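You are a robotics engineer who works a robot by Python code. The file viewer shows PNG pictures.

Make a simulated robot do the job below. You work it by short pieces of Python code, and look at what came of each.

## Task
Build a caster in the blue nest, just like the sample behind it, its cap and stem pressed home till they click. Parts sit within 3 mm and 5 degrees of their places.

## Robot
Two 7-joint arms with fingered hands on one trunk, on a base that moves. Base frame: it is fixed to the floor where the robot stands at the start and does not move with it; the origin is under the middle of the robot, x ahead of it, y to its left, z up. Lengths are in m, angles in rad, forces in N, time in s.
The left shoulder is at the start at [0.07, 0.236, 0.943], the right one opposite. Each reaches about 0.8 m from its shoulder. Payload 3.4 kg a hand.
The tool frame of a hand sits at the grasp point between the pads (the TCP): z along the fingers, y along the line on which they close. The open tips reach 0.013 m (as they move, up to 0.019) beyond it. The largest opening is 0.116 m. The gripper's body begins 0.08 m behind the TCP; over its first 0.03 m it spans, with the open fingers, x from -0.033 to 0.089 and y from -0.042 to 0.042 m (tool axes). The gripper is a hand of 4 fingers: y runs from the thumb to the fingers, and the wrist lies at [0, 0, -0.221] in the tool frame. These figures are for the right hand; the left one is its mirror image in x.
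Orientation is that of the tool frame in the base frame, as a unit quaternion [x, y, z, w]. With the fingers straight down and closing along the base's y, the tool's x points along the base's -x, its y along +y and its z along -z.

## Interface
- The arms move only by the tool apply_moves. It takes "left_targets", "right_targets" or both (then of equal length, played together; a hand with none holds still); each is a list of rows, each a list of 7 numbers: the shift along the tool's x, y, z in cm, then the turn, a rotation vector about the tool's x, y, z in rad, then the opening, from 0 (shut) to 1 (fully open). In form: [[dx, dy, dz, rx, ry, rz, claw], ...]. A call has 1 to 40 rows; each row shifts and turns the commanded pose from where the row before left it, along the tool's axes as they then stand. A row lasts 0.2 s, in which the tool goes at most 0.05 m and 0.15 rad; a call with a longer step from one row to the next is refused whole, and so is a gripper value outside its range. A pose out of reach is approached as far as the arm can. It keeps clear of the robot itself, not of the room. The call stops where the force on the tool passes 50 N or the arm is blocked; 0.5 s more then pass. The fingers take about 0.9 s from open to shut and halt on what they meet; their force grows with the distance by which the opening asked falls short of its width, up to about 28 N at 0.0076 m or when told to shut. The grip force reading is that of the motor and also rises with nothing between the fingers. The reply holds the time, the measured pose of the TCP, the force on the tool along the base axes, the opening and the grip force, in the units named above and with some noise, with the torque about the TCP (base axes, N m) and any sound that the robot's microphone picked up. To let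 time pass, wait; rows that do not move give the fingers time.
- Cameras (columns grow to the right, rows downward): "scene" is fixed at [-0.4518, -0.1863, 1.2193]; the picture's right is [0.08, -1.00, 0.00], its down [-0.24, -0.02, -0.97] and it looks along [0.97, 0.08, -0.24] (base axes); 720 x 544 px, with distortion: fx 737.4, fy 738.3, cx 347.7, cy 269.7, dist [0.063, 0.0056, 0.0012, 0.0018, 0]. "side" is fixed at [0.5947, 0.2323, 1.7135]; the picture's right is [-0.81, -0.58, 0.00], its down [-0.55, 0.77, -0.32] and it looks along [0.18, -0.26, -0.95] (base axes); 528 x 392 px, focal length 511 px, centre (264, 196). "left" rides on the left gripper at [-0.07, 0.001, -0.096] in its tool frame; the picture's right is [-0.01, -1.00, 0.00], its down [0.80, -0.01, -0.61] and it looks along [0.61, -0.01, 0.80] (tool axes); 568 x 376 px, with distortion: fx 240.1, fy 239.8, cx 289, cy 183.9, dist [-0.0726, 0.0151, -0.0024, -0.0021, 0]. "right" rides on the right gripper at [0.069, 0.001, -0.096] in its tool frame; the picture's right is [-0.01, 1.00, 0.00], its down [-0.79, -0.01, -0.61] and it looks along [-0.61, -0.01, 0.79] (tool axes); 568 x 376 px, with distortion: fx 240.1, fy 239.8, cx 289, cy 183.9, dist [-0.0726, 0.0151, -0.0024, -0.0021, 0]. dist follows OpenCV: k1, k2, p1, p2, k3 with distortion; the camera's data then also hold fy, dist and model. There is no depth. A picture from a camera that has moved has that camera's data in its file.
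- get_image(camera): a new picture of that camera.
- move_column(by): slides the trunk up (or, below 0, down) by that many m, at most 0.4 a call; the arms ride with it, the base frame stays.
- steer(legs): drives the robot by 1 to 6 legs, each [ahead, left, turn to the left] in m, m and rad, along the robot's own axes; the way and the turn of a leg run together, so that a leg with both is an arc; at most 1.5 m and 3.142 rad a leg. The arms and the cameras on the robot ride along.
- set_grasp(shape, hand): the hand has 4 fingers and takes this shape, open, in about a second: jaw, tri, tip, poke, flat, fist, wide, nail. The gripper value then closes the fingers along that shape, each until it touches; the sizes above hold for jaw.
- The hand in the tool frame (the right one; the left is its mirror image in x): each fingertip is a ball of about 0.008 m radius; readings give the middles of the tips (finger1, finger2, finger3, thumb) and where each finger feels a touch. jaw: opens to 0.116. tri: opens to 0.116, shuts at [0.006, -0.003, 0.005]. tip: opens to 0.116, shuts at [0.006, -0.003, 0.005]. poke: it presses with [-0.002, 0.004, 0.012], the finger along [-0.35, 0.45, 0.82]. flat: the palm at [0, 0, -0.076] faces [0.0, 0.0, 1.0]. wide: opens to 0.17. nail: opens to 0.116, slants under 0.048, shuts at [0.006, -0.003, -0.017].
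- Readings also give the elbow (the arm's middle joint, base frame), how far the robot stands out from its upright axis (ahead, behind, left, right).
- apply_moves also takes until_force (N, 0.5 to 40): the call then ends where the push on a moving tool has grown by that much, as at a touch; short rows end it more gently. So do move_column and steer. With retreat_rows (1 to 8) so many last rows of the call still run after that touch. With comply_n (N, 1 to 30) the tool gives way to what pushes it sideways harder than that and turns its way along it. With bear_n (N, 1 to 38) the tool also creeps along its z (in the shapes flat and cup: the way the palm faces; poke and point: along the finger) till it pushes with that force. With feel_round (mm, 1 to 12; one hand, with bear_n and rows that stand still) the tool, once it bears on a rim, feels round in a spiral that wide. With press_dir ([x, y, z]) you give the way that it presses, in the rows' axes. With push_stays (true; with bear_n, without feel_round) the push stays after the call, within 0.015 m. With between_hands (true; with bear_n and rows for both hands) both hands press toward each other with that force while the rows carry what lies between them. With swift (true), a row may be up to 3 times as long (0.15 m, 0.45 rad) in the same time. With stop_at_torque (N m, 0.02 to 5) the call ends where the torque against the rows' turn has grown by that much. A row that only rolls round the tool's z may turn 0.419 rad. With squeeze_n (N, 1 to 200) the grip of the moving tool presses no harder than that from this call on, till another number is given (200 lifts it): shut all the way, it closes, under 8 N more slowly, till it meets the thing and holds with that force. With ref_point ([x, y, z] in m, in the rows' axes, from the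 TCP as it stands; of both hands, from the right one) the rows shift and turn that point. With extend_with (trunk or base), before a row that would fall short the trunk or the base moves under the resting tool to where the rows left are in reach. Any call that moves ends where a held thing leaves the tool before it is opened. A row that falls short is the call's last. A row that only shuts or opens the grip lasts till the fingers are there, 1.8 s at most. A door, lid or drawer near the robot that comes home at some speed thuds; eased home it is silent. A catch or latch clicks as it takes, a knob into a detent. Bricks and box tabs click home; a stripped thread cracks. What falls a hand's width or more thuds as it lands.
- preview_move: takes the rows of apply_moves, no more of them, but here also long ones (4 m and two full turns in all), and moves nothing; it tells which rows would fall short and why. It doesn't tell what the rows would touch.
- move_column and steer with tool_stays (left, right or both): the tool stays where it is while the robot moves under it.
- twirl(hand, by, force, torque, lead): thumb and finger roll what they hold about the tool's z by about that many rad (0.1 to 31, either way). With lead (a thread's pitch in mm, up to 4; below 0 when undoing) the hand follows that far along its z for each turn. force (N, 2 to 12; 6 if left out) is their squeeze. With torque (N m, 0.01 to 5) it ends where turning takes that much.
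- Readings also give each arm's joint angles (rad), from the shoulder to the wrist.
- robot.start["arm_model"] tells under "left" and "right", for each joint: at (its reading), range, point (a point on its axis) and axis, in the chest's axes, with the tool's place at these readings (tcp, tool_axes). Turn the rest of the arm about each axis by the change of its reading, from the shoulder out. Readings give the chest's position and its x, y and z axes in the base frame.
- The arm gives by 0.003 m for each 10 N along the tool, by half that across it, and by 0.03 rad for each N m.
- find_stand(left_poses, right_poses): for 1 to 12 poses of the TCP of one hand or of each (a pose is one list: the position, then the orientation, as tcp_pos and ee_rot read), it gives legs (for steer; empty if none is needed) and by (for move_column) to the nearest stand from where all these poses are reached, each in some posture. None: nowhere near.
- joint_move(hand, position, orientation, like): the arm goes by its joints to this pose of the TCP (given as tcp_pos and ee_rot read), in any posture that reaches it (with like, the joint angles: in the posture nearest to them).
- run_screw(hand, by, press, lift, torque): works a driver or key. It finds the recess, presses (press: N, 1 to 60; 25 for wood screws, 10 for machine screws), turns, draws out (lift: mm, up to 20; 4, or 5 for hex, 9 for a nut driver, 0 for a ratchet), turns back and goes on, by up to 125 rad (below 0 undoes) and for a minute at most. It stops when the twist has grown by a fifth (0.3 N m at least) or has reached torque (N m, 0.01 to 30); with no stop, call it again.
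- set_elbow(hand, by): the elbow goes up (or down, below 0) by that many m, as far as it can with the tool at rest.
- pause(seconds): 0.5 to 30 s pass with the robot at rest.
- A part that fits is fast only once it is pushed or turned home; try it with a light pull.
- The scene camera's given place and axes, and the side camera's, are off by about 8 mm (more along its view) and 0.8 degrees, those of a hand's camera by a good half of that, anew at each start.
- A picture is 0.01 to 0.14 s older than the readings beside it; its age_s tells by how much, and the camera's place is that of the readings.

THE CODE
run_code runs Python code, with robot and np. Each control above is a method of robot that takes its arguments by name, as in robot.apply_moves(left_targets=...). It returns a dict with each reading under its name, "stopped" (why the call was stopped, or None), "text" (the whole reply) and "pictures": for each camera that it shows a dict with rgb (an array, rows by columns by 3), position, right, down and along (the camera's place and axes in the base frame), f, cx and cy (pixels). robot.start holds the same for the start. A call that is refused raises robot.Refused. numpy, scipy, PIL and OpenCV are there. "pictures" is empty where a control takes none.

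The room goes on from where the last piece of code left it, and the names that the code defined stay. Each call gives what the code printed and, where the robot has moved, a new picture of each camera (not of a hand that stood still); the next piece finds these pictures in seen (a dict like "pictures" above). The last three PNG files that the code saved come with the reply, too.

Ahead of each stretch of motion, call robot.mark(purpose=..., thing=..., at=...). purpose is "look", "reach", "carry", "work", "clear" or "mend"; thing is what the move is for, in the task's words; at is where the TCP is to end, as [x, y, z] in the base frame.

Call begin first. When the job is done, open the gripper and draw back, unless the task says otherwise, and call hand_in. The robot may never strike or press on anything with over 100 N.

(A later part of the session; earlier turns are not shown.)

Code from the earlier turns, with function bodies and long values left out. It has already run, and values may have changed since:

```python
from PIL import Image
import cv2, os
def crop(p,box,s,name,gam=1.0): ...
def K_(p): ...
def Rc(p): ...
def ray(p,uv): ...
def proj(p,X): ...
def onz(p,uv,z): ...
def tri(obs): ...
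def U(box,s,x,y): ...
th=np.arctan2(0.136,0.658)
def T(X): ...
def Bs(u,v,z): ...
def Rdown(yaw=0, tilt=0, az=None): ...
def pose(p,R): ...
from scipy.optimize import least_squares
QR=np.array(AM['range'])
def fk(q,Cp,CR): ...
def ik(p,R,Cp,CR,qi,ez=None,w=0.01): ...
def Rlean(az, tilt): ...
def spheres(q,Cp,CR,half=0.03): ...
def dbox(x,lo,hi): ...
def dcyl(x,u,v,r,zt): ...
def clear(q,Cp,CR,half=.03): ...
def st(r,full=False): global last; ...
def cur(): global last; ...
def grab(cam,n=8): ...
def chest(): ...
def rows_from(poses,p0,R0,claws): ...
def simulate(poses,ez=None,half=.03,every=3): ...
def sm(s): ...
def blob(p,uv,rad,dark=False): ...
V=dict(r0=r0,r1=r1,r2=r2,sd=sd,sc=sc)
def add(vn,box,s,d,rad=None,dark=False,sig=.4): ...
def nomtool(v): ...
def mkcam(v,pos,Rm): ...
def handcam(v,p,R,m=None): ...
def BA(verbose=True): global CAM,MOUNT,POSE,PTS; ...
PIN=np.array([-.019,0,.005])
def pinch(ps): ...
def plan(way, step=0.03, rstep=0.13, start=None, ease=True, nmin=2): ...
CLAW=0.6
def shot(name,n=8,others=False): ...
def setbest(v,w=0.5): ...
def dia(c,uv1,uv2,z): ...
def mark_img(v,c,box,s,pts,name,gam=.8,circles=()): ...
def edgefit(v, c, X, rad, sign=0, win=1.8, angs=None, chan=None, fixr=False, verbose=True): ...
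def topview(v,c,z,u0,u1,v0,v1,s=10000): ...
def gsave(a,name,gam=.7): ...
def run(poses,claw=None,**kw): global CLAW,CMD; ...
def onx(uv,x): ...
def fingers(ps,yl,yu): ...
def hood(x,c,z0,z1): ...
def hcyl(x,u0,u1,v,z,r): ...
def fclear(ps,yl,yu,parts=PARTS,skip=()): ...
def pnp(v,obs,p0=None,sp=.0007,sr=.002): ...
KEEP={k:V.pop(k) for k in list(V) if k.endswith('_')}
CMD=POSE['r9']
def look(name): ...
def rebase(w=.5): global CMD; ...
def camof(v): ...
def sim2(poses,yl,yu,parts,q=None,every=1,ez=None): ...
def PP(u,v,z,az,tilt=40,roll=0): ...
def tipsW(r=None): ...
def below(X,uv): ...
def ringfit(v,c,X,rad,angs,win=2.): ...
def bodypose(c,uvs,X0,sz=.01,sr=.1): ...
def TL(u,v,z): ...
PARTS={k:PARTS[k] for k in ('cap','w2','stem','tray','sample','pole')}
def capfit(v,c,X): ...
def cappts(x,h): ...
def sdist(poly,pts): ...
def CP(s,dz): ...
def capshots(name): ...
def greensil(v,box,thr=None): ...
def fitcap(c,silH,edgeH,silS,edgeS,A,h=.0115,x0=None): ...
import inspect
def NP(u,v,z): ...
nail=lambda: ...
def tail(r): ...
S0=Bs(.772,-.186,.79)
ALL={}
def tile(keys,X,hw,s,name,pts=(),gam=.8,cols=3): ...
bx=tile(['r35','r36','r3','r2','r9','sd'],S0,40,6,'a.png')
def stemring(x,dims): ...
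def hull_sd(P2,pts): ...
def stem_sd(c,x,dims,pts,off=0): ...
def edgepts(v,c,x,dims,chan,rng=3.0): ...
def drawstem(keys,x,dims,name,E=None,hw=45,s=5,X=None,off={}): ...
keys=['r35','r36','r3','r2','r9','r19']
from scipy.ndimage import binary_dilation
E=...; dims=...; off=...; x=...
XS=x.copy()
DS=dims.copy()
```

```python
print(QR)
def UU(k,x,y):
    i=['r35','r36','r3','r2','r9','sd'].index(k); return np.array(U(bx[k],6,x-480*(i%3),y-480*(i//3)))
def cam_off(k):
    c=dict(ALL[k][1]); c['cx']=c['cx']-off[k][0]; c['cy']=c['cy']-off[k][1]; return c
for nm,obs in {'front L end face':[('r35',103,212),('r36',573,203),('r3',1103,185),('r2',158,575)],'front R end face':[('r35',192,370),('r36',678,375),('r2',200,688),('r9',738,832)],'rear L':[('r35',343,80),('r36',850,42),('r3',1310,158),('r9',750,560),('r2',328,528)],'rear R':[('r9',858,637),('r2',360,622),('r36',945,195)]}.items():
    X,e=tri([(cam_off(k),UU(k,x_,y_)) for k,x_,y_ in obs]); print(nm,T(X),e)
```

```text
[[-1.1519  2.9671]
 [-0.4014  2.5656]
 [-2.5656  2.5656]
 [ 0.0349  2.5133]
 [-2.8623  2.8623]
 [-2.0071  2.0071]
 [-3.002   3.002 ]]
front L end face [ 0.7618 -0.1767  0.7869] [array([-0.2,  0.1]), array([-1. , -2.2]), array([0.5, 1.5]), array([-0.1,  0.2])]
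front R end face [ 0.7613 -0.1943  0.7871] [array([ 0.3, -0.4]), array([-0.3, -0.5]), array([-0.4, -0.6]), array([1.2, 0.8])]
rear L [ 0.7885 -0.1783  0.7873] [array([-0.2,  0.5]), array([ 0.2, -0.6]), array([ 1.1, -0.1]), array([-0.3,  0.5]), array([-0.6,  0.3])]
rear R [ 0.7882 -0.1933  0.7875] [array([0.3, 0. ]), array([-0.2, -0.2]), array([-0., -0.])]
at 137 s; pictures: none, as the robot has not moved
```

```python
PIN_low=PIN.copy(); PIN=np.array([.019,0,.005])
Cp,CR=chest(); q0=np.array(last['right_joint angles'])
for tilt in (0,6,12):
  for roll in (0,12,25):
    for nm,P_ in (('pick',(.7695,-.1856,.7872)),('ins0',(.535,-.3797,.80)),('ins1',(.56,-.3797,.80))):
        ps=PP(*P_,179 if nm=='pick' else 180.5,tilt,roll); q,e,pts=ik(*ps,Cp,CR,q0,None,w=.02)
        print(tilt,roll,nm,np.round(q,2),round(e,4),'el',np.round(T(pts[3]),2),'wr',np.round(T(pts[5]),3),{k:(float(v[0]),v[1]) for k,v in clear(q,Cp,CR,.022).items() if v[0]<.05 and k not in('table','nest')})
```

```text
0 0 pick [ 1.53  1.43 -2.57  2.51 -2.43  0.81 -3.  ] 0.2067 el [ 0.55 -0.19  1.13] wr [0.443 0.002 0.92 ] {}
0 0 ins0 [ 0.85  0.87  1.18  2.51  1.46  1.04 -2.15] 0.0067 el [ 0.53 -0.09  0.97] wr [ 0.528 -0.389  1.026] {}
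0 0 ins1 [ 0.83  0.84  1.15  2.49  1.5   1.03 -2.09] 0.0001 el [ 0.52 -0.08  0.97] wr [ 0.541 -0.38   1.026] {}
0 12 pick [ 1.41  1.78 -2.57  2.51 -2.86  0.66 -3.  ] 0.1806 el [ 0.56 -0.28  1.09] wr [ 0.49  -0.043  0.914] {'rod': (0.047, 'cam'), 'pole': (0.037, 'cam')}
0 12 ins0 [ 1.12  1.03  1.39  2.45  1.32  0.98 -2.27] 0.0001 el [ 0.55 -0.13  1.04] wr [ 0.516 -0.427  1.022] {'rod': (0.041, 'up')}
0 12 ins1 [ 1.09  1.02  1.36  2.37  1.35  1.01 -2.19] 0.0001 el [ 0.55 -0.12  1.03] wr [ 0.541 -0.427  1.022] {'rod': (0.042, 'up')}
0 25 pick [ 1.46  1.81 -2.57  2.51 -2.86  0.58 -3.  ] 0.1819 el [ 0.55 -0.29  1.1 ] wr [ 0.5   -0.046  0.926] {'rod': (0.038, 'cam'), 'pole': (0.028, 'cam')}
0 25 ins0 [ 1.5   1.3   1.63  2.29  1.02  0.8  -2.26] 0.0001 el [ 0.55 -0.2   1.13] wr [ 0.517 -0.476  1.005] {}
0 25 ins1 [ 1.39  1.26  1.58  2.22  1.11  0.91 -2.21] 0.0001 el [ 0.56 -0.19  1.1 ] wr [ 0.542 -0.476  1.005] {}
6 0 pick [ 1.52  1.39 -2.57  2.51 -2.39  0.88 -3.  ] 0.2057 el [ 0.55 -0.18  1.13] wr [0.433 0.006 0.915] {}
6 0 ins0 [ 0.96  0.92  1.27  2.51  1.48  0.98 -2.22] 0.015 el [ 0.54 -0.1   1.  ] wr [ 0.518 -0.401  1.023] {}
6 0 ins1 [ 0.91  0.86  1.23  2.51  1.55  0.99 -2.14] 0.0061 el [ 0.53 -0.09  0.99] wr [ 0.528 -0.388  1.023] {}
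6 12 pick [ 1.47  1.58 -2.57  2.51 -2.64  0.82 -3.  ] 0.1891 el [ 0.56 -0.23  1.11] wr [ 0.462 -0.014  0.917] {}
6 12 ins0 [ 1.26  1.06  1.47  2.51  1.34  0.88 -2.35] 0.0003 el [ 0.56 -0.13  1.07] wr [ 0.493 -0.427  1.018] {'rod': (0.047, 'up')}
6 12 ins1 [ 1.19  1.03  1.44  2.44  1.39  0.93 -2.26] 0.0001 el [ 0.55 -0.13  1.06] wr [ 0.518 -0.427  1.018] {'rod': (0.043, 'up')}
6 25 pick [ 1.44  1.77 -2.57  2.51 -2.86  0.68 -3.  ] 0.1751 el [ 0.56 -0.28  1.1 ] wr [ 0.492 -0.041  0.92 ] {'rod': (0.043, 'cam'), 'pole': (0.033, 'cam')}
6 25 ins0 [ 2.63  1.82  1.81  2.36 -0.03  0.01 -1.56] 0.0001 el [ 0.36 -0.37  1.26] wr [ 0.493 -0.474  1.002] {}
6 25 ins1 [ 1.61  1.34  1.69  2.29  1.05  0.71 -2.24] 0.0001 el [ 0.54 -0.21  1.16] wr [ 0.518 -0.474  1.002] {}
12 0 pick [ 1.51  1.36 -2.57  2.51 -2.37  0.94 -3.  ] 0.2042 el [ 0.55 -0.17  1.13] wr [0.426 0.008 0.911] {}
12 0 ins0 [ 1.11  0.98  1.39  2.51  1.48  0.89 -2.3 ] 0.0226 el [ 0.55 -0.11  1.03] wr [ 0.505 -0.415  1.018] {'rod': (0.046, 'up')}
12 0 ins1 [ 1.02  0.91  1.33  2.51  1.57  0.93 -2.22] 0.0142 el [ 0.54 -0.1   1.01] wr [ 0.518 -0.401  1.018] {}
12 12 pick [ 1.47  1.52 -2.57  2.51 -2.58  0.89 -3.  ] 0.1885 el [ 0.56 -0.21  1.11] wr [ 0.451 -0.007  0.914] {}
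12 12 ins0 [ 1.49  1.18  1.6   2.51  1.28  0.69 -2.41] 0.0073 el [ 0.55 -0.17  1.13] wr [ 0.48  -0.438  1.012] {}
12 12 ins1 [ 1.32  1.07  1.53  2.51  1.42  0.83 -2.35] 0.0001 el [ 0.55 -0.14  1.09] wr [ 0.495 -0.426  1.013] {}
12 25 pick [ 1.42  1.75 -2.57  2.51 -2.86  0.76 -3.  ] 0.1685 el [ 0.56 -0.27  1.09] wr [ 0.485 -0.038  0.914] {'rod': (0.048, 'cam'), 'pole': (0.038, 'cam')}
12 25 ins0 [ 2.84  1.88  1.71  2.42 -0.15 -0.09 -1.5 ] 0.0001 el [ 0.32 -0.4   1.25] wr [ 0.47  -0.472  0.997] {}
12 25 ins1 [ 2.78  1.91  1.8   2.36 -0.14 -0.08 -1.45] 0.0001 el [ 0.33 -0.4   1.24] wr [ 0.495 -0.472  0.997] {}
at 137 s; pictures: none, as the robot has not moved
```

```python
print(pinch(CMD))
def upz(ps,dz): return (ps[0]+np.array([0,0,dz]),ps[1])
for tilt,roll in ((5,0),(5,12),(5,25)):
    print('==',tilt,roll)
    way=[upz(CMD,.03),PP(.72,-.32,.89,-150,22,roll/2),PP(.765,-.21,.86,179,tilt,roll),PP(.7695,-.1856,.82,179,tilt,roll),PP(.7695,-.1856,.7872,179,tilt,roll)]
    ps=plan(way); q=sim2(ps,.022,.022,{},every=4)
    way=[PP(.772,-.1856,.83,179,tilt,roll),PP(.70,-.30,.87,180,tilt,roll),PP(.56,-.37,.86,180.5,tilt,roll),PP(.535,-.3797,.80,180.5,tilt,roll)]
    ps2=plan(way,start=ps[-1]); q=sim2(ps2,.012,.008,{},q=q,every=4)
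```

```text
[ 0.6456 -0.3435  0.8613]
== 5 0
0 [ 0.646 -0.344  0.878] [ 1.7  2.6 -2.6  1.3 -0.9  0.9 -1.8] 0.0799 el [ 0.44 -0.45  1.07] {'wall': (0.033, 'wrist'), 'tube': (0.014, 'hand')} {}
4 [ 0.668 -0.339  0.891] [ 1.8  2.6 -2.6  1.5 -1.2  0.8 -1.3] 0.0727 el [ 0.43 -0.45  1.09] {'shelf': (0.036, 'hand')} {}
8 [ 0.727 -0.313  0.889] [ 1.9  2.6 -2.6  1.9 -1.6  0.7 -0.4] 0.0303 el [ 0.42 -0.45  1.09] {} {}
12 [ 0.76  -0.231  0.87 ] [ 1.8  2.3 -2.5  1.9 -1.6  0.6  0.2] 0.0 el [ 0.47 -0.41  1.12] {'shelf': (0.027, 'wrist')} {}
16 [ 0.77  -0.186  0.815] [ 1.7  2.1 -2.5  1.9 -1.6  0.5  0.4] 0.0 el [ 0.51 -0.37  1.12] {'rod': (0.015, 'wrist'), 'pole': (0.032, 'hand'), 'shelf': (0.021, 'wrist')} {}
18 [ 0.77  -0.186  0.787] [ 1.6  2.1 -2.6  1.8 -1.6  0.4  0.4] 0.0 el [ 0.51 -0.37  1.11] {'rod': (0.014, 'wrist'), 'pole': (0.03, 'hand')} {}
0 [ 0.771 -0.186  0.805] [ 1.6  2.1 -2.5  1.8 -1.6  0.4  0.4] 0.0 el [ 0.51 -0.37  1.12] {'rod': (0.016, 'wrist'), 'pole': (0.033, 'hand'), 'shelf': (0.026, 'wrist')} {}
4 [ 0.753 -0.223  0.856] [ 1.8  2.3 -2.5  1.9 -1.6  0.6  0.3] 0.0 el [ 0.48 -0.41  1.12] {'pole': (0.038, 'knuckle'), 'shelf': (0.029, 'wrist')} {}
8 [ 0.673 -0.319  0.87 ] [ 1.9  2.6 -2.6  2.1 -1.7  0.9  0.2] 0.0261 el [ 0.43 -0.45  1.09] {} {}
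12 [ 0.567 -0.367  0.862] [ 1.9  2.6 -2.6  2.2 -1.7  1.1  0.3] 0.0823 el [ 0.43 -0.45  1.09] {} {}
16 [ 0.535 -0.38   0.8  ] [ 1.7  2.6 -2.6  2.3 -1.8  1.   0.5] 0.095 el [ 0.44 -0.45  1.07] {} {}
== 5 12
0 [ 0.646 -0.344  0.878] [ 1.7  2.6 -2.6  1.3 -0.9  0.9 -1.8] 0.0799 el [ 0.44 -0.45  1.07] {'wall': (0.033, 'wrist'), 'tube': (0.015, 'hand')} {}
4 [ 0.671 -0.338  0.891] [ 1.8  2.6 -2.6  1.5 -1.2  0.8 -1.3] 0.0696 el [ 0.43 -0.45  1.09] {'shelf': (0.035, 'hand')} {}
8 [ 0.731 -0.307  0.888] [ 1.9  2.6 -2.6  1.8 -1.5  0.7 -0.4] 0.0255 el [ 0.43 -0.45  1.09] {'shelf': (0.038, 'wrist')} {}
12 [ 0.763 -0.217  0.864] [ 1.8  2.4 -2.6  1.9 -1.4  0.5  0.2] 0.0 el [ 0.46 -0.42  1.11] {'shelf': (0.022, 'wrist')} {}
16 [ 0.77  -0.186  0.801] [ 1.6  2.3 -2.6  1.9 -1.5  0.3  0.2] 0.0 el [ 0.49 -0.4   1.1 ] {'pole': (0.039, 'knuckle'), 'shelf': (0.039, 'wrist')} {}
17 [ 0.77  -0.186  0.787] [ 1.6  2.3 -2.6  1.9 -1.5  0.3  0.2] 0.0 el [ 0.49 -0.4   1.1 ] {'pole': (0.039, 'knuckle')} {}
0 [ 0.771 -0.186  0.805] [ 1.6  2.3 -2.6  1.9 -1.5  0.3  0.2] 0.0 el [ 0.49 -0.4   1.11] {'shelf': (0.035, 'wrist')} {}
4 [ 0.753 -0.223  0.856] [ 1.8  2.4 -2.5  1.9 -1.5  0.5  0.2] 0.0 el [ 0.46 -0.43  1.11] {'shelf': (0.032, 'wrist')} {}
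8 [ 0.673 -0.319  0.87 ] [ 1.9  2.6 -2.6  1.9 -1.5  0.8  0. ] 0.0365 el [ 0.43 -0.45  1.09] {} {}
12 [ 0.567 -0.367  0.862] [ 1.9  2.6 -2.6  1.9 -1.5  1.1  0. ] 0.0937 el [ 0.43 -0.45  1.09] {} {}
16 [ 0.535 -0.38   0.8  ] [ 1.6  2.6 -2.6  1.9 -1.5  0.9 -0. ] 0.1073 el [ 0.44 -0.45  1.07] {} {}
== 5 25
0 [ 0.646 -0.344  0.878] [ 1.7  2.6 -2.6  1.3 -0.9  0.9 -1.8] 0.0799 el [ 0.44 -0.45  1.07] {'wall': (0.033, 'wrist'), 'tube': (0.015, 'hand')} {}
4 [ 0.67  -0.338  0.891] [ 1.8  2.6 -2.6  1.4 -1.1  0.8 -1.3] 0.0679 el [ 0.43 -0.45  1.08] {} {}
8 [ 0.729 -0.309  0.889] [ 1.9  2.6 -2.6  1.7 -1.3  0.7 -0.6] 0.0266 el [ 0.43 -0.45  1.09] {'shelf': (0.03, 'hand')} {}
12 [ 0.763 -0.217  0.864] [ 1.8  2.5 -2.6  1.8 -1.3  0.4 -0. ] 0.0 el [ 0.45 -0.44  1.1 ] {'shelf': (0.028, 'wrist')} {}
16 [ 0.77  -0.186  0.801] [ 1.6  2.4 -2.6  1.8 -1.3  0.2  0. ] 0.0 el [ 0.47 -0.42  1.09] {} {}
17 [ 0.77  -0.186  0.787] [ 1.6  2.4 -2.6  1.8 -1.3  0.2 -0. ] 0.0 el [ 0.48 -0.42  1.08] {} {}
0 [ 0.771 -0.186  0.805] [ 1.6  2.4 -2.6  1.8 -1.3  0.2  0. ] 0.0 el [ 0.47 -0.42  1.09] {} {}
4 [ 0.753 -0.223  0.856] [ 1.8  2.5 -2.5  1.9 -1.3  0.4  0. ] 0.0 el [ 0.44 -0.45  1.09] {'shelf': (0.039, 'wrist')} {}
8 [ 0.673 -0.319  0.87 ] [ 1.8  2.6 -2.6  1.7 -1.2  0.8 -0.2] 0.0441 el [ 0.43 -0.45  1.09] {'shelf': (0.03, 'wrist')} {}
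12 [ 0.567 -0.367  0.862] [ 1.7  2.6 -2.6  1.5 -1.2  1.1 -0.4] 0.0997 el [ 0.43 -0.45  1.08] {'shelf': (0.033, 'wrist')} {}
16 [ 0.535 -0.38   0.8  ] [ 1.4  2.6 -2.6  1.3 -1.   1.  -0.8] 0.1092 el [ 0.44 -0.45  1.04] {'wall': (0.026, 'wrist'), 'tube': (-0.008, 'wrist')} {}
at 137 s; pictures: none, as the robot has not moved
```

```python
am=robot.start['arm_model']['right']
q0=np.array(am['at']); qn=np.array(last['right_joint angles']); print(fk(qn,Cp,CR)[0],cur()[0])
for tilt,roll in ((5,0),(5,15),(10,25)):
    print('==',tilt,roll)
    way=[upz(CMD,.03),PP(.72,-.32,.89,-150,22,roll/2),PP(.765,-.21,.86,179,tilt,roll),PP(.7695,-.1856,.82,179,tilt,roll),PP(.7695,-.1856,.7872,179,tilt,roll)]
    ps=plan(way); q=sim2(ps,.022,.022,{},every=4)
    way=[PP(.772,-.1856,.83,179,tilt,roll),PP(.70,-.30,.87,180,tilt,roll),PP(.56,-.37,.86,180.5,tilt,roll),PP(.535,-.3797,.80,180.5,tilt,roll)]
    ps2=plan(way,start=ps[-1]); q=sim2(ps2,.012,.008,{},q=q,every=4)
```

```text
[ 0.6921 -0.2237  0.8605] [ 0.6952 -0.2221  0.8602]
== 5 0
0 [ 0.646 -0.344  0.878] [ 1.9  2.1 -1.8  1.9 -1.1  1.3 -2.5] 0.0 el [ 0.26 -0.49  1.  ] {} {}
4 [ 0.668 -0.339  0.891] [ 1.9  2.  -1.7  2.  -1.3  1.3 -2.2] 0.0 el [ 0.28 -0.49  1.01] {} {}
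8 [ 0.727 -0.313  0.889] [ 1.9  1.6 -1.7  1.9 -1.5  1.4 -1.5] 0.0 el [ 0.37 -0.48  1.04] {} {}
12 [ 0.76  -0.231  0.87 ] [ 1.8  1.1 -1.7  1.7 -1.5  1.5 -0.8] 0.0 el [ 0.48 -0.42  1.07] {'shelf': (0.026, 'wrist')} {}
16 [ 0.77  -0.186  0.815] [ 1.7  1.  -1.8  1.6 -1.6  1.4 -0.7] 0.0 el [ 0.51 -0.39  1.06] {'rod': (0.014, 'wrist'), 'pole': (0.032, 'hand'), 'shelf': (0.021, 'wrist')} {}
18 [ 0.77  -0.186  0.787] [ 1.7  1.  -1.8  1.6 -1.6  1.4 -0.7] 0.0 el [ 0.51 -0.39  1.05] {'rod': (0.014, 'wrist'), 'pole': (0.03, 'hand'), 'shelf': (0.039, 'wrist')} {}
0 [ 0.771 -0.186  0.805] [ 1.7  1.  -1.8  1.6 -1.6  1.4 -0.7] 0.0 el [ 0.51 -0.39  1.06] {'rod': (0.015, 'wrist'), 'pole': (0.033, 'hand'), 'shelf': (0.025, 'wrist')} {}
4 [ 0.753 -0.223  0.856] [ 1.8  1.1 -1.7  1.7 -1.5  1.5 -0.8] 0.0 el [ 0.48 -0.42  1.07] {'pole': (0.038, 'knuckle'), 'shelf': (0.028, 'wrist')} {}
8 [ 0.673 -0.319  0.87 ] [ 1.9  1.6 -1.7  2.  -1.6  1.7 -0.9] 0.0 el [ 0.38 -0.48  1.05] {} {}
12 [ 0.567 -0.367  0.862] [ 1.9  2.  -1.6  2.3 -1.6  1.7 -1.1] 0.0 el [ 0.26 -0.49  1.01] {} {}
16 [ 0.535 -0.38   0.8  ] [ 1.8  2.2 -1.8  2.4 -1.7  1.6 -1.2] 0.0 el [ 0.21 -0.47  1.  ] {} {}
== 5 15
0 [ 0.646 -0.344  0.878] [ 1.9  2.  -1.8  1.9 -1.1  1.3 -2.5] 0.0 el [ 0.26 -0.49  1.  ] {} {}
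4 [ 0.671 -0.338  0.891] [ 1.9  1.9 -1.7  1.9 -1.2  1.3 -2.2] 0.0 el [ 0.29 -0.49  1.01] {} {}
8 [ 0.731 -0.307  0.888] [ 1.9  1.6 -1.7  1.8 -1.4  1.4 -1.5] 0.0 el [ 0.38 -0.48  1.05] {} {}
12 [ 0.763 -0.216  0.864] [ 1.8  1.2 -1.8  1.7 -1.3  1.4 -0.9] 0.0 el [ 0.46 -0.43  1.07] {'shelf': (0.022, 'wrist')} {}
16 [ 0.77  -0.186  0.801] [ 1.7  1.1 -1.8  1.6 -1.4  1.2 -0.9] 0.0 el [ 0.48 -0.42  1.05] {} {}
17 [ 0.77  -0.186  0.787] [ 1.7  1.1 -1.8  1.6 -1.4  1.2 -0.9] 0.0 el [ 0.48 -0.42  1.05] {} {}
0 [ 0.771 -0.186  0.805] [ 1.7  1.1 -1.8  1.6 -1.4  1.2 -0.9] 0.0 el [ 0.48 -0.42  1.05] {'shelf': (0.037, 'wrist')} {}
4 [ 0.753 -0.223  0.856] [ 1.8  1.3 -1.8  1.7 -1.3  1.4 -0.9] 0.0 el [ 0.45 -0.44  1.06] {'shelf': (0.032, 'wrist')} {}
8 [ 0.673 -0.319  0.87 ] [ 1.9  1.7 -1.7  1.9 -1.4  1.5 -1.1] 0.0 el [ 0.35 -0.48  1.04] {} {}
12 [ 0.567 -0.367  0.862] [ 1.9  2.1 -1.6  2.2 -1.4  1.7 -1.2] 0.0 el [ 0.24 -0.48  1.  ] {} {}
16 [ 0.535 -0.38   0.8  ] [ 1.8  2.3 -1.8  2.3 -1.5  1.5 -1.4] 0.0 el [ 0.19 -0.47  1.  ] {} {}
== 10 25
0 [ 0.646 -0.344  0.878] [ 1.9  2.  -1.8  1.9 -1.1  1.3 -2.5] 0.0 el [ 0.26 -0.49  1.  ] {} {}
4 [ 0.669 -0.338  0.891] [ 1.9  1.9 -1.7  1.9 -1.2  1.3 -2.2] 0.0 el [ 0.29 -0.49  1.01] {} {}
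8 [ 0.729 -0.31   0.889] [ 1.9  1.6 -1.7  1.8 -1.3  1.4 -1.6] 0.0 el [ 0.37 -0.48  1.04] {} {}
12 [ 0.764 -0.216  0.864] [ 1.8  1.3 -1.8  1.7 -1.3  1.2 -1. ] 0.0 el [ 0.44 -0.45  1.06] {} {}
16 [ 0.77  -0.186  0.801] [ 1.7  1.3 -1.8  1.7 -1.3  1.  -0.9] 0.0 el [ 0.46 -0.44  1.05] {'pole': (0.039, 'knuckle')} {}
17 [ 0.77  -0.186  0.787] [ 1.7  1.3 -1.9  1.7 -1.3  1.  -1. ] 0.0 el [ 0.46 -0.44  1.04] {'pole': (0.039, 'knuckle')} {}
0 [ 0.771 -0.186  0.805] [ 1.7  1.3 -1.8  1.7 -1.3  1.  -0.9] 0.0 el [ 0.46 -0.44  1.05] {} {}
4 [ 0.753 -0.223  0.856] [ 1.8  1.4 -1.8  1.8 -1.3  1.2 -1. ] 0.0 el [ 0.42 -0.46  1.05] {} {}
8 [ 0.673 -0.319  0.87 ] [ 1.8  1.8 -1.7  1.9 -1.2  1.4 -1.2] 0.0 el [ 0.32 -0.49  1.03] {} {}
12 [ 0.567 -0.367  0.862] [ 1.8  2.2 -1.7  2.2 -1.2  1.5 -1.4] 0.0 el [ 0.21 -0.47  1.  ] {} {}
16 [ 0.535 -0.38   0.8  ] [ 1.8  2.4 -1.8  2.2 -1.3  1.4 -1.5] 0.0 el [ 0.17 -0.46  0.99] {} {}
at 137 s; pictures: none, as the robot has not moved
```

```python
lift=(CMD[0]+Bs(-.001,-.0027,0)-Bs(0,0,0)+[0,0,.009],CMD[1])
AZ,TI,RO=179,4,12
hover=PP(.7695,-.1856-.025*np.sin(np.radians(RO)),.812,AZ,TI,RO)
way=[upz(lift,.022),PP(.71,-.31,.885,-150,22,RO/2),PP(.76,-.215,.845,AZ,TI+2,RO),hover]
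ps=[lift]+plan(way,start=lift)
sim2(ps,.021,.021,PARTS,every=2)
cl=np.r_[CLAW,CLAW,np.linspace(CLAW,.224,len(ps)-6),[.224]*4]
pv=robot.preview_move(right_targets=rows_from(ps,*CMD,cl)); print(pv['text'][-400:])
```

```text
0 [ 0.645 -0.346  0.87 ] [ 1.9  2.1 -1.8  1.9 -1.1  1.3 -2.5] 0.0 el [ 0.26 -0.49  1.  ] {} {}
2 [ 0.645 -0.346  0.892] [ 1.9  2.  -1.8  1.9 -1.1  1.3 -2.5] 0.0 el [ 0.26 -0.49  1.  ] {} {}
4 [ 0.659 -0.34   0.891] [ 1.9  2.  -1.7  2.  -1.2  1.3 -2.3] 0.0 el [ 0.27 -0.49  1.01] {} {}
6 [ 0.688 -0.325  0.888] [ 1.9  1.8 -1.7  2.  -1.3  1.3 -1.9] 0.0 el [ 0.31 -0.49  1.02] {} {}
8 [ 0.714 -0.305  0.884] [ 1.9  1.7 -1.7  1.9 -1.4  1.4 -1.6] 0.0 el [ 0.36 -0.48  1.04] {} {}
10 [ 0.735 -0.272  0.873] [ 1.8  1.5 -1.7  1.8 -1.4  1.4 -1.2] 0.0 el [ 0.4  -0.47  1.05] {} {}
12 [ 0.752 -0.234  0.857] [ 1.8  1.3 -1.8  1.8 -1.4  1.4 -0.9] 0.0 el [ 0.45 -0.45  1.06] {} {}
14 [ 0.763 -0.207  0.837] [ 1.8  1.2 -1.8  1.7 -1.4  1.3 -0.9] 0.0 el [ 0.47 -0.43  1.06] {'shelf': (0.025, 'wrist')} {}
16 [ 0.769 -0.191  0.812] [ 1.7  1.1 -1.8  1.6 -1.4  1.3 -0.9] 0.0 el [ 0.49 -0.41  1.06] {'shelf': (0.027, 'wrist')} {'stem': (13.7, (0.019, -1))}
every row is in reach
right fingertips at the last pose, as now bent (base frame): [[0.795, -0.041, 0.811], [0.758, -0.049, 0.807], [0.754, -0.028, 0.813], [0.791, -0.019, 0.816]]
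at 137 s; pictures: scene, side
```

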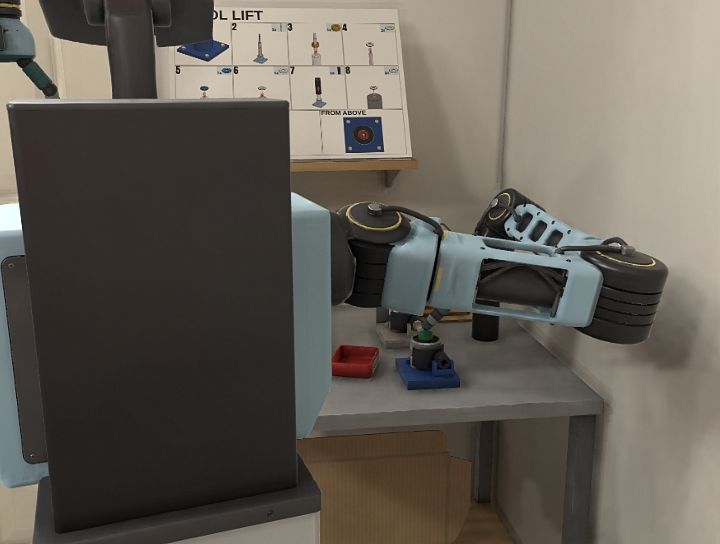

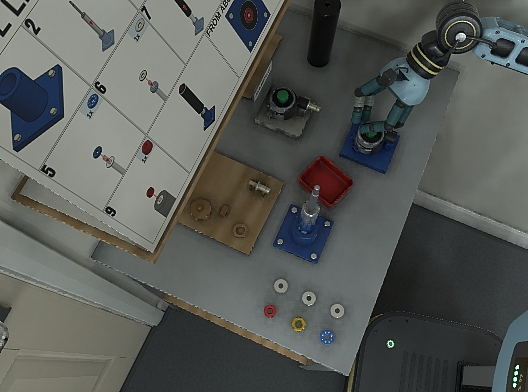

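```python
robot.mark(purpose='reach',thing='stem',at=[float(x) for x in hover[0]])
r=run(ps,cl); tail(r)
v=look('s1'); ALL['s1']=(v,handcam(v,*CMD)); sA=grab('scene',6); crop(sA,(365,290,475,400),8,'c.png',.7)
drawstem(['s1'],XS,DS,'a.png',hw=90,s=5)
```

```text
t 140.8 stopped None tcpT [ 0.7499 -0.1901  0.8159] F [-0.4, -0.1, 1.2] M [-0.03, -0.04, -0.02] w 0.0257 0.0
 q [1.695, 1.127, -1.751, 1.646, -1.412, 1.311, -0.836] elbowT [ 0.487 -0.416  1.055] chest [0.179, 0.0365, 1.0409]
 pinch cmd [ 0.7695 -0.1908  0.812 ] meas [ 0.7692 -0.1898  0.8121] rot err [-0.0054  0.0098 -0.0049]
[]
at 141 s; pictures: scene, right, side, c.png, a.png
```

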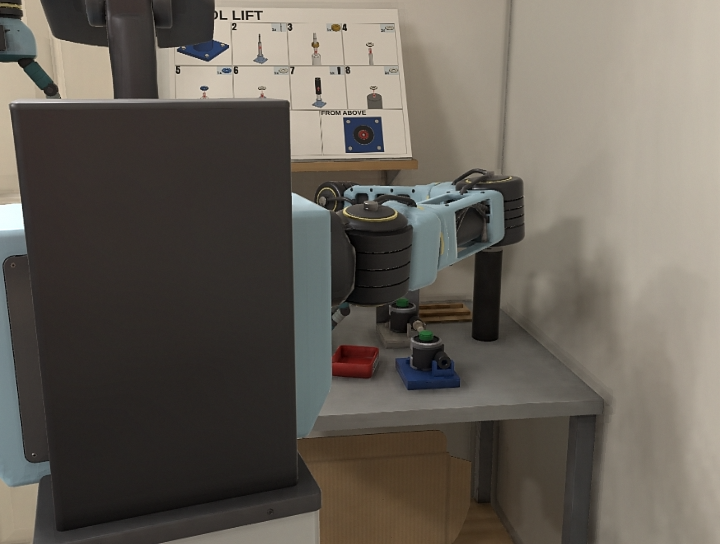

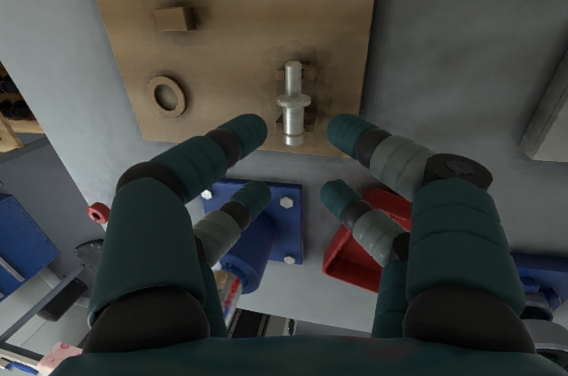

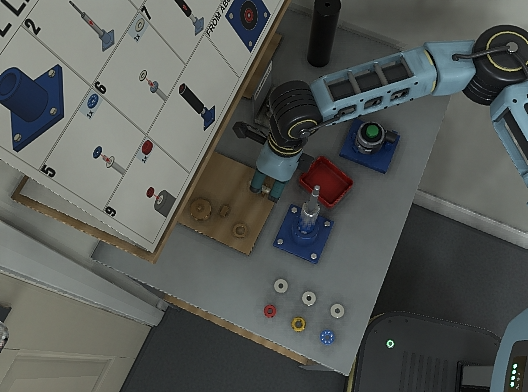

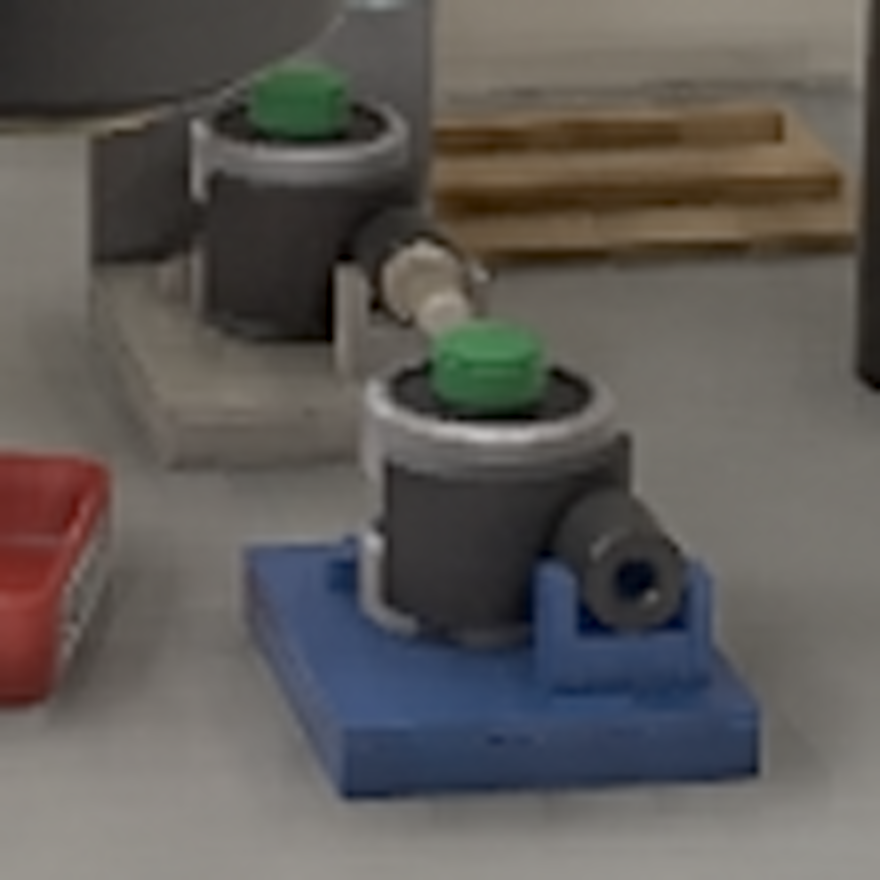

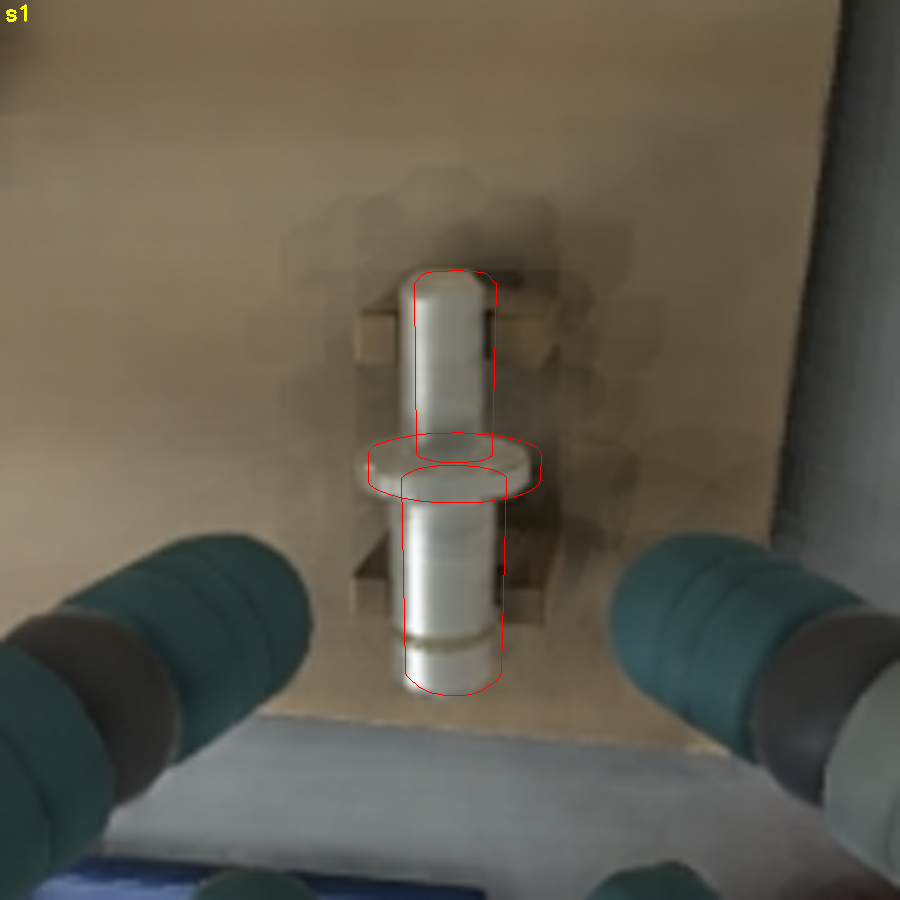

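```python
def fitstem(k,x0,free=(0,1,2,3),zw=None,rng=(4,3,2),mask=None,dims=None):
    dims=DS if dims is None else dims
    v,c=ALL[k]; f=v['f32']; x_=np.array(x0,float); sc=np.array([1e-3]*3+[.02,.02]); free=list(free)
    bad=binary_dilation((f[...,1]-f[...,0]>12)&(f[...,0]<90),iterations=3)
    for rg in rng:
        e=edgepts(v,c,x_,dims,f[...,2] if mask is None else mask,rng=rg); e=np.array([p for p in e if not bad[int(round(p[1])),int(round(p[0]))]])
        def res(d):
            y=x_.copy(); y[free]+=d*sc[free]; r_=stem_sd(c,y,dims,e)
            return r_ if zw is None else np.r_[r_,(y[2]-x0[2])/zw]
        s_=least_squares(res,np.zeros(len(free)),loss='soft_l1',f_scale=.4,diff_step=None,jac=lambda d:np.array([(res(d+h)-res(d-h))/.04 for h in np.eye(len(free))*.02]).T); x_[free]+=s_.x*sc[free]
    print(k,x_[:3],np.degrees(x_[3:]),'rms',np.sqrt(np.mean(s_.fun**2)),len(e)); return x_,e
X1,e1_=fitstem('s1',XS); X1b,_=fitstem('s1',XS,free=(0,1,3))
v,c=ALL['s1']
# fingertip balls in the picture
def ballfit(v,c,guess,angs):
    from scipy.ndimage import map_coordinates
    g=v['f32'][...,0]; out=[]
    uv=proj(c,guess)[0]; rad=.008/np.linalg.norm(guess-c['position'])*240
    for a in np.radians(angs):
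        t=np.arange(rad-5,rad+5,.1); pp=uv+np.outer(t,[np.cos(a),np.sin(a)]); val=map_coordinates(g,[pp[:,1],pp[:,0]],order=3); out.append(pp[np.argmax(np.gradient(val))])
    D=np.array([ray(c,p)[1] for p in out]); o=c['position']
    s_=least_squares(lambda d:(np.linalg.norm(np.cross(guess+d*1e-3-o,D),axis=1)-.008)*1000,np.zeros(3))
    B=guess+s_.x*1e-3; B2=o+(B-o)/np.linalg.norm(B-o)*np.linalg.norm(guess-o); return CMD[1].T@(B-CMD[0]),CMD[1].T@(B2-CMD[0])
for sg,angs in ((-1,np.linspace(-85,25,14)),(1,np.linspace(-95,-205,14))):
    print(ballfit(v,c,CMD[0]+CMD[1]@[.019,sg*.021,.005],angs))
print(last['right_fingertips'])
drawstem(['s1'],X1,DS,'a.png',{'s1':e1_},hw=60,s=8)
```

```text
s1 [ 0.7774 -0.1844  0.7865] [-0.6151  0.1631] rms 0.8750966134143487 122
s1 [ 0.7776 -0.1845  0.7874] [-0.7658  0.1631] rms 0.7542380158567423 117
(array([ 0.0161, -0.0217,  0.0104]), array([ 0.0187, -0.0207,  0.0049]))
(array([0.0166, 0.022 , 0.009 ]), array([0.0185, 0.021 , 0.0048]))
[[0.0193, 0.0215, 0.0048], [-0.0183, 0.0212, 0.0055], [-0.0189, -0.0208, 0.0051], [0.0192, -0.0212, 0.0051]]
at 141 s; pictures: a.png
```

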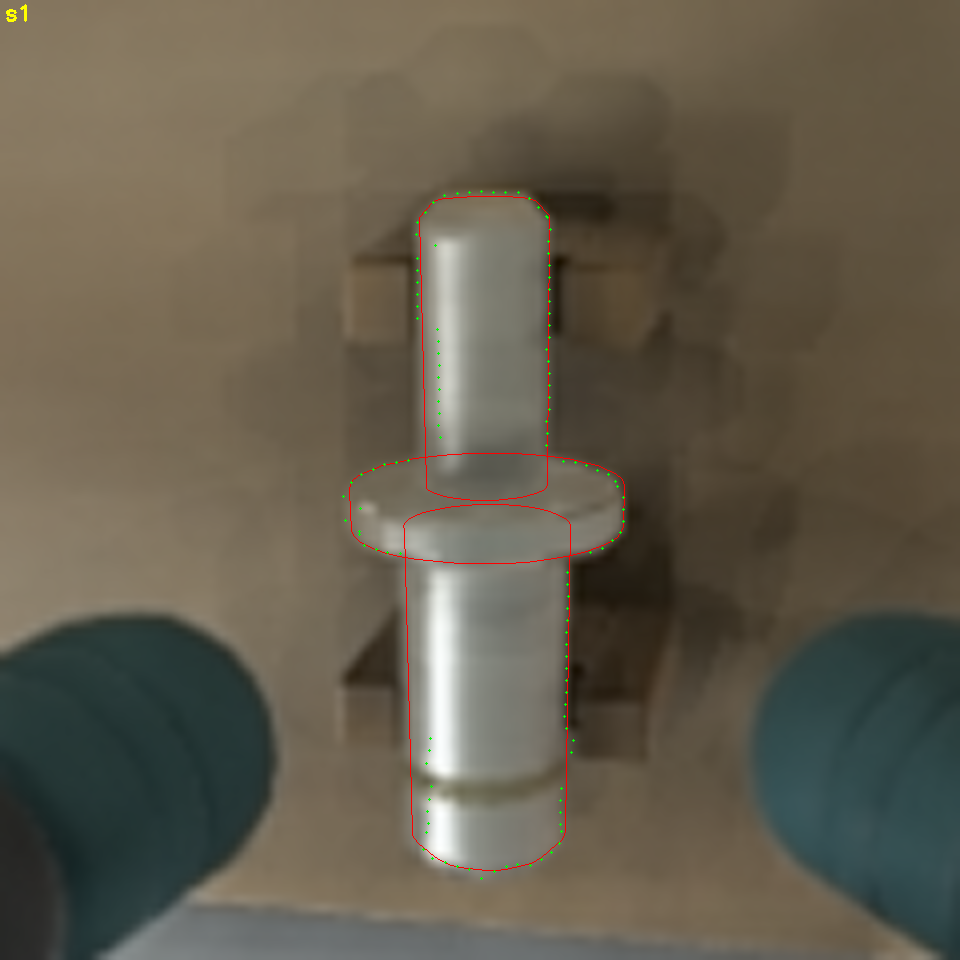

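```python
G=PP(.7697,-.1841,.7873,AZ,TI,RO)
robot.mark(purpose='reach',thing='stem',at=[float(x) for x in G[0]])
ps=plan([PP(.7695,-.1867,.7995,AZ,TI,RO),G],step=.009)
r=run(ps,.20,until_force=4); tail(r)
v=look('s2'); ALL['s2']=(v,handcam(v,*CMD))
gray=lambda v: np.minimum(v['f32'][...,2],np.percentile(v['f32'][100:170,280:310,2],45))*1.5
X2,e2_=fitstem('s2',[.7776,-.1843,.7874,-.019,0],mask=gray(v),rng=(3,2,1.5)); X2b,_=fitstem('s2',[.7776,-.1843,.7874,-.019,0],free=(0,1,3),mask=gray(v),rng=(3,2,1.5))
drawstem(['s2'],X2b,DS,'a.png',{'s2':e2_},hw=70,s=7)
```

```text
t 142.3 stopped None tcpT [ 0.7508 -0.1839  0.7922] F [0.5, -0.1, 1.1] M [-0.01, -0.01, 0.01] w 0.0235 0.0
 q [1.648, 1.105, -1.765, 1.639, -1.436, 1.253, -0.824] elbowT [ 0.49  -0.409  1.045] chest [0.1791, 0.0366, 1.0409]
 pinch cmd [ 0.7697 -0.1841  0.7873] meas [ 0.7701 -0.1836  0.7885] rot err [-0.0026  0.0042 -0.0073]
[]
s2 [ 0.7774 -0.1854  0.7878] [-1.1617  0.    ] rms 0.31284269295964384 156
s2 [ 0.7773 -0.1854  0.7874] [-1.156  0.   ] rms 0.33925356904443704 158
at 142 s; pictures: scene, right, side, a.png
```

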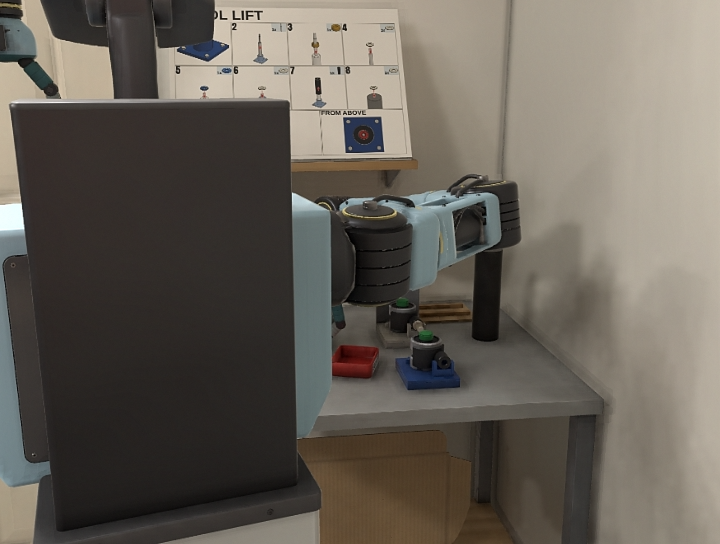

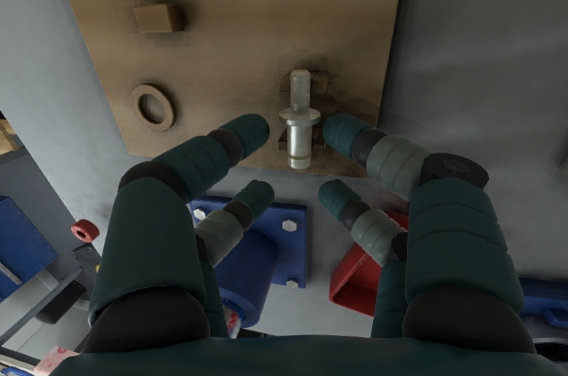

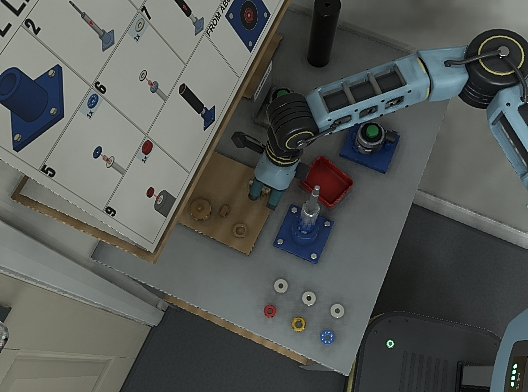

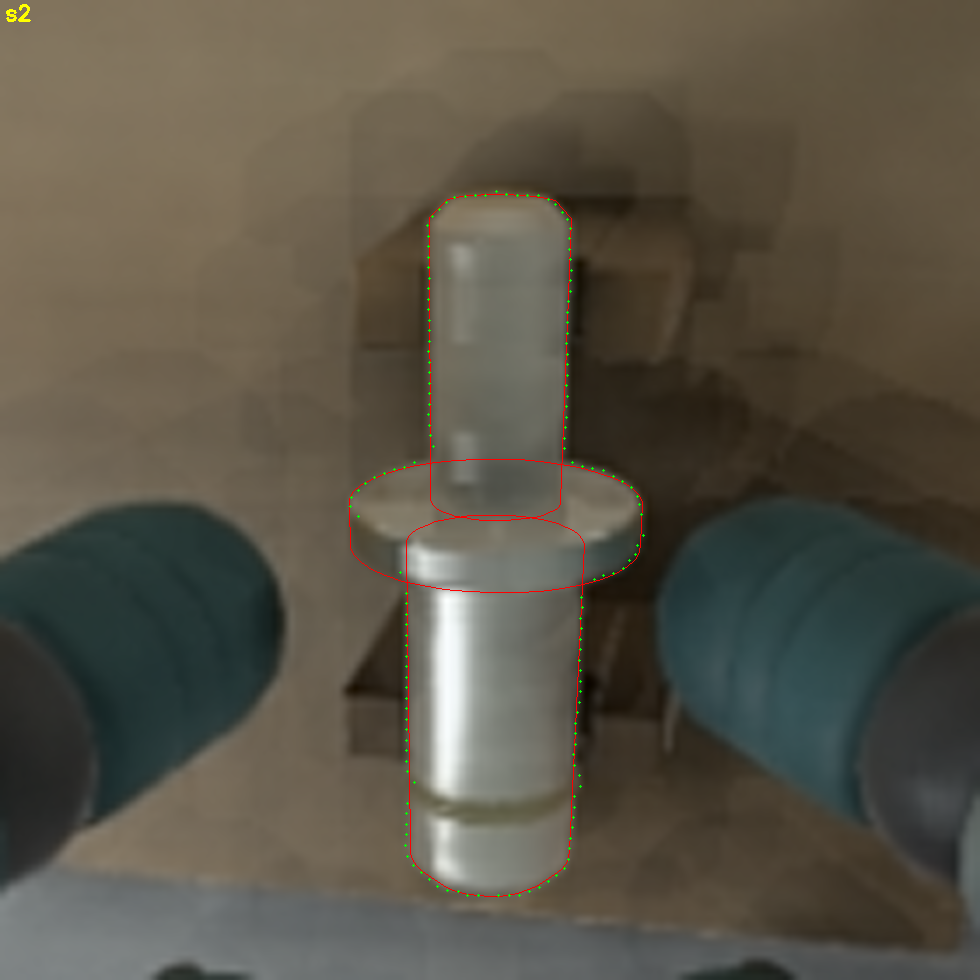

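```python
G2=PP(.7699,-.1858,.7873,AZ,TI,RO)
robot.mark(purpose='reach',thing='stem',at=[float(x) for x in G2[0]])
r=run([G2,G2],[.15,0.0],squeeze_n=10); tail(r); print(r['right_fingertips'])
v=grab('right',2); v['cmd']=CMD; KEEP['s3']=v; ALL['s3']=(v,handcam(v,*CMD))
drawstem(['s3'],X2b,DS,'a.png',hw=70,s=7)
```

```text
t 143.7 stopped None tcpT [ 0.7513 -0.1862  0.7926] F [0.2, 0.4, -0.3] M [0.0, 0.01, -0.01] w 0.0099 7.5
 q [1.648, 1.112, -1.763, 1.641, -1.436, 1.253, -0.831] elbowT [ 0.49  -0.411  1.047] chest [0.179, 0.0366, 1.0409]
 pinch cmd [ 0.7699 -0.1858  0.7873] meas [ 0.7706 -0.1859  0.7889] rot err [-0.0006  0.0044 -0.0073]
  right_touch [None, None, None, [0.0132, -0.0126, 0.0069]]
[]
[[0.0188, 0.0195, 0.0054], [-0.0183, 0.0057, 0.0046], [-0.0187, -0.0086, 0.0053], [0.019, -0.0159, 0.0054]]
at 144 s; pictures: scene, right, side, a.png
```

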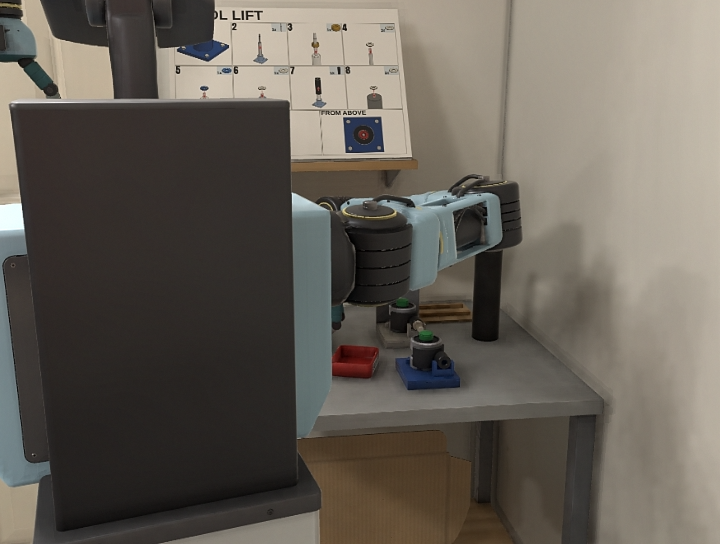

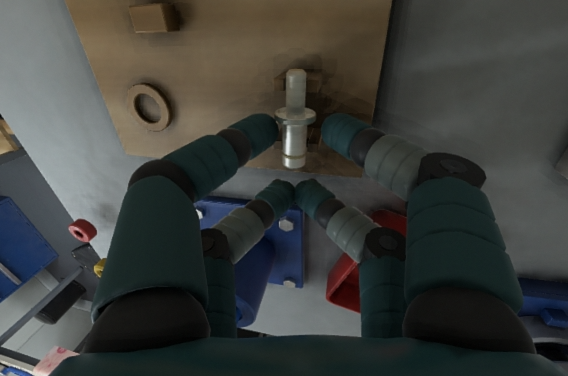

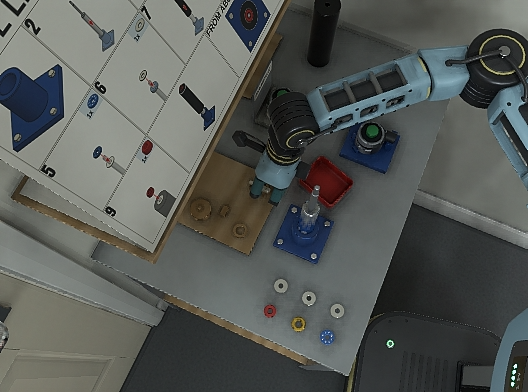

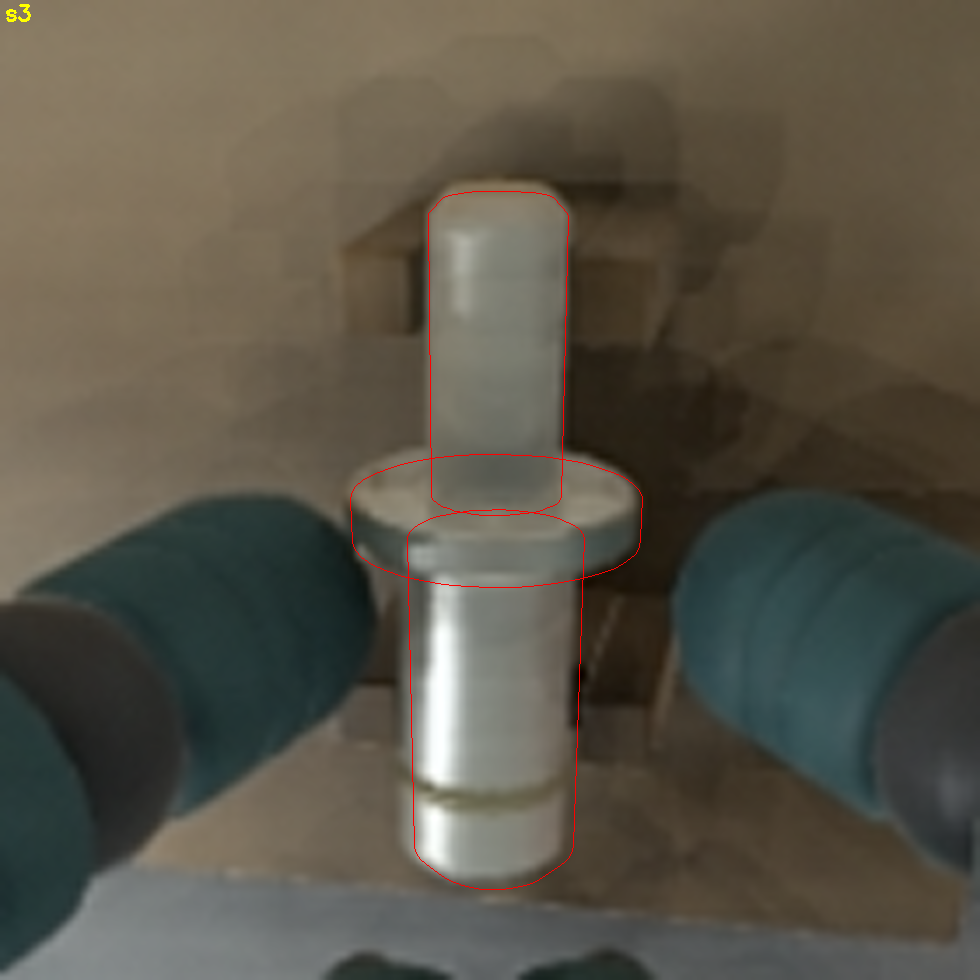

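```python
def GP(du,dv=0,dz=0): return PP(.7699+du,-.1858+dv-.019*du,.7873+dz,AZ,TI,RO)
robot.mark(purpose='mend',thing='stem',at=[float(x) for x in GP(.0032)[0]])
r=run([GP(.002),GP(.0042),GP(.0063),GP(.0063),GP(.0032)],[.135,.135,.135,.17,.17]); tail(r); print(r['right_fingertips'])
v=look('s4'); ALL['s4']=(v,handcam(v,*CMD))
g0=[.7818,-.1854,.7874,-.019,0]
X4,e4_=fitstem('s4',g0,mask=gray(v),rng=(5,3,2,1.5)); X4b,_=fitstem('s4',np.r_[X4[:2],.7874,X4[3:]],free=(0,1,3),mask=gray(v),rng=(2,1.5))
drawstem(['s4'],X4,DS,'a.png',{'s4':e4_},hw=70,s=7)
```

```text
t 145.7 stopped None tcpT [ 0.7533 -0.1863  0.7915] F [0.2, 0.2, 0.6] M [0.0, -0.01, 0.01] w 0.0203 0.1
 q [1.642, 1.103, -1.761, 1.627, -1.435, 1.253, -0.836] elbowT [ 0.49  -0.411  1.048] chest [0.179, 0.0366, 1.0409]
 pinch cmd [ 0.7731 -0.1859  0.7873] meas [ 0.7726 -0.186   0.7878] rot err [-0.0006  0.0044 -0.0073]
[]
[[0.0184, 0.0188, 0.0048], [-0.0194, 0.0185, 0.004], [-0.0188, -0.018, 0.0039], [0.0191, -0.018, 0.0047]]
s4 [ 0.7807 -0.1863  0.7884] [-0.1162  0.    ] rms 0.3148415999321204 156
s4 [ 0.7805 -0.1862  0.7874] [-0.1074  0.    ] rms 0.4200542993492519 158
at 146 s; pictures: scene, right, side, a.png
```

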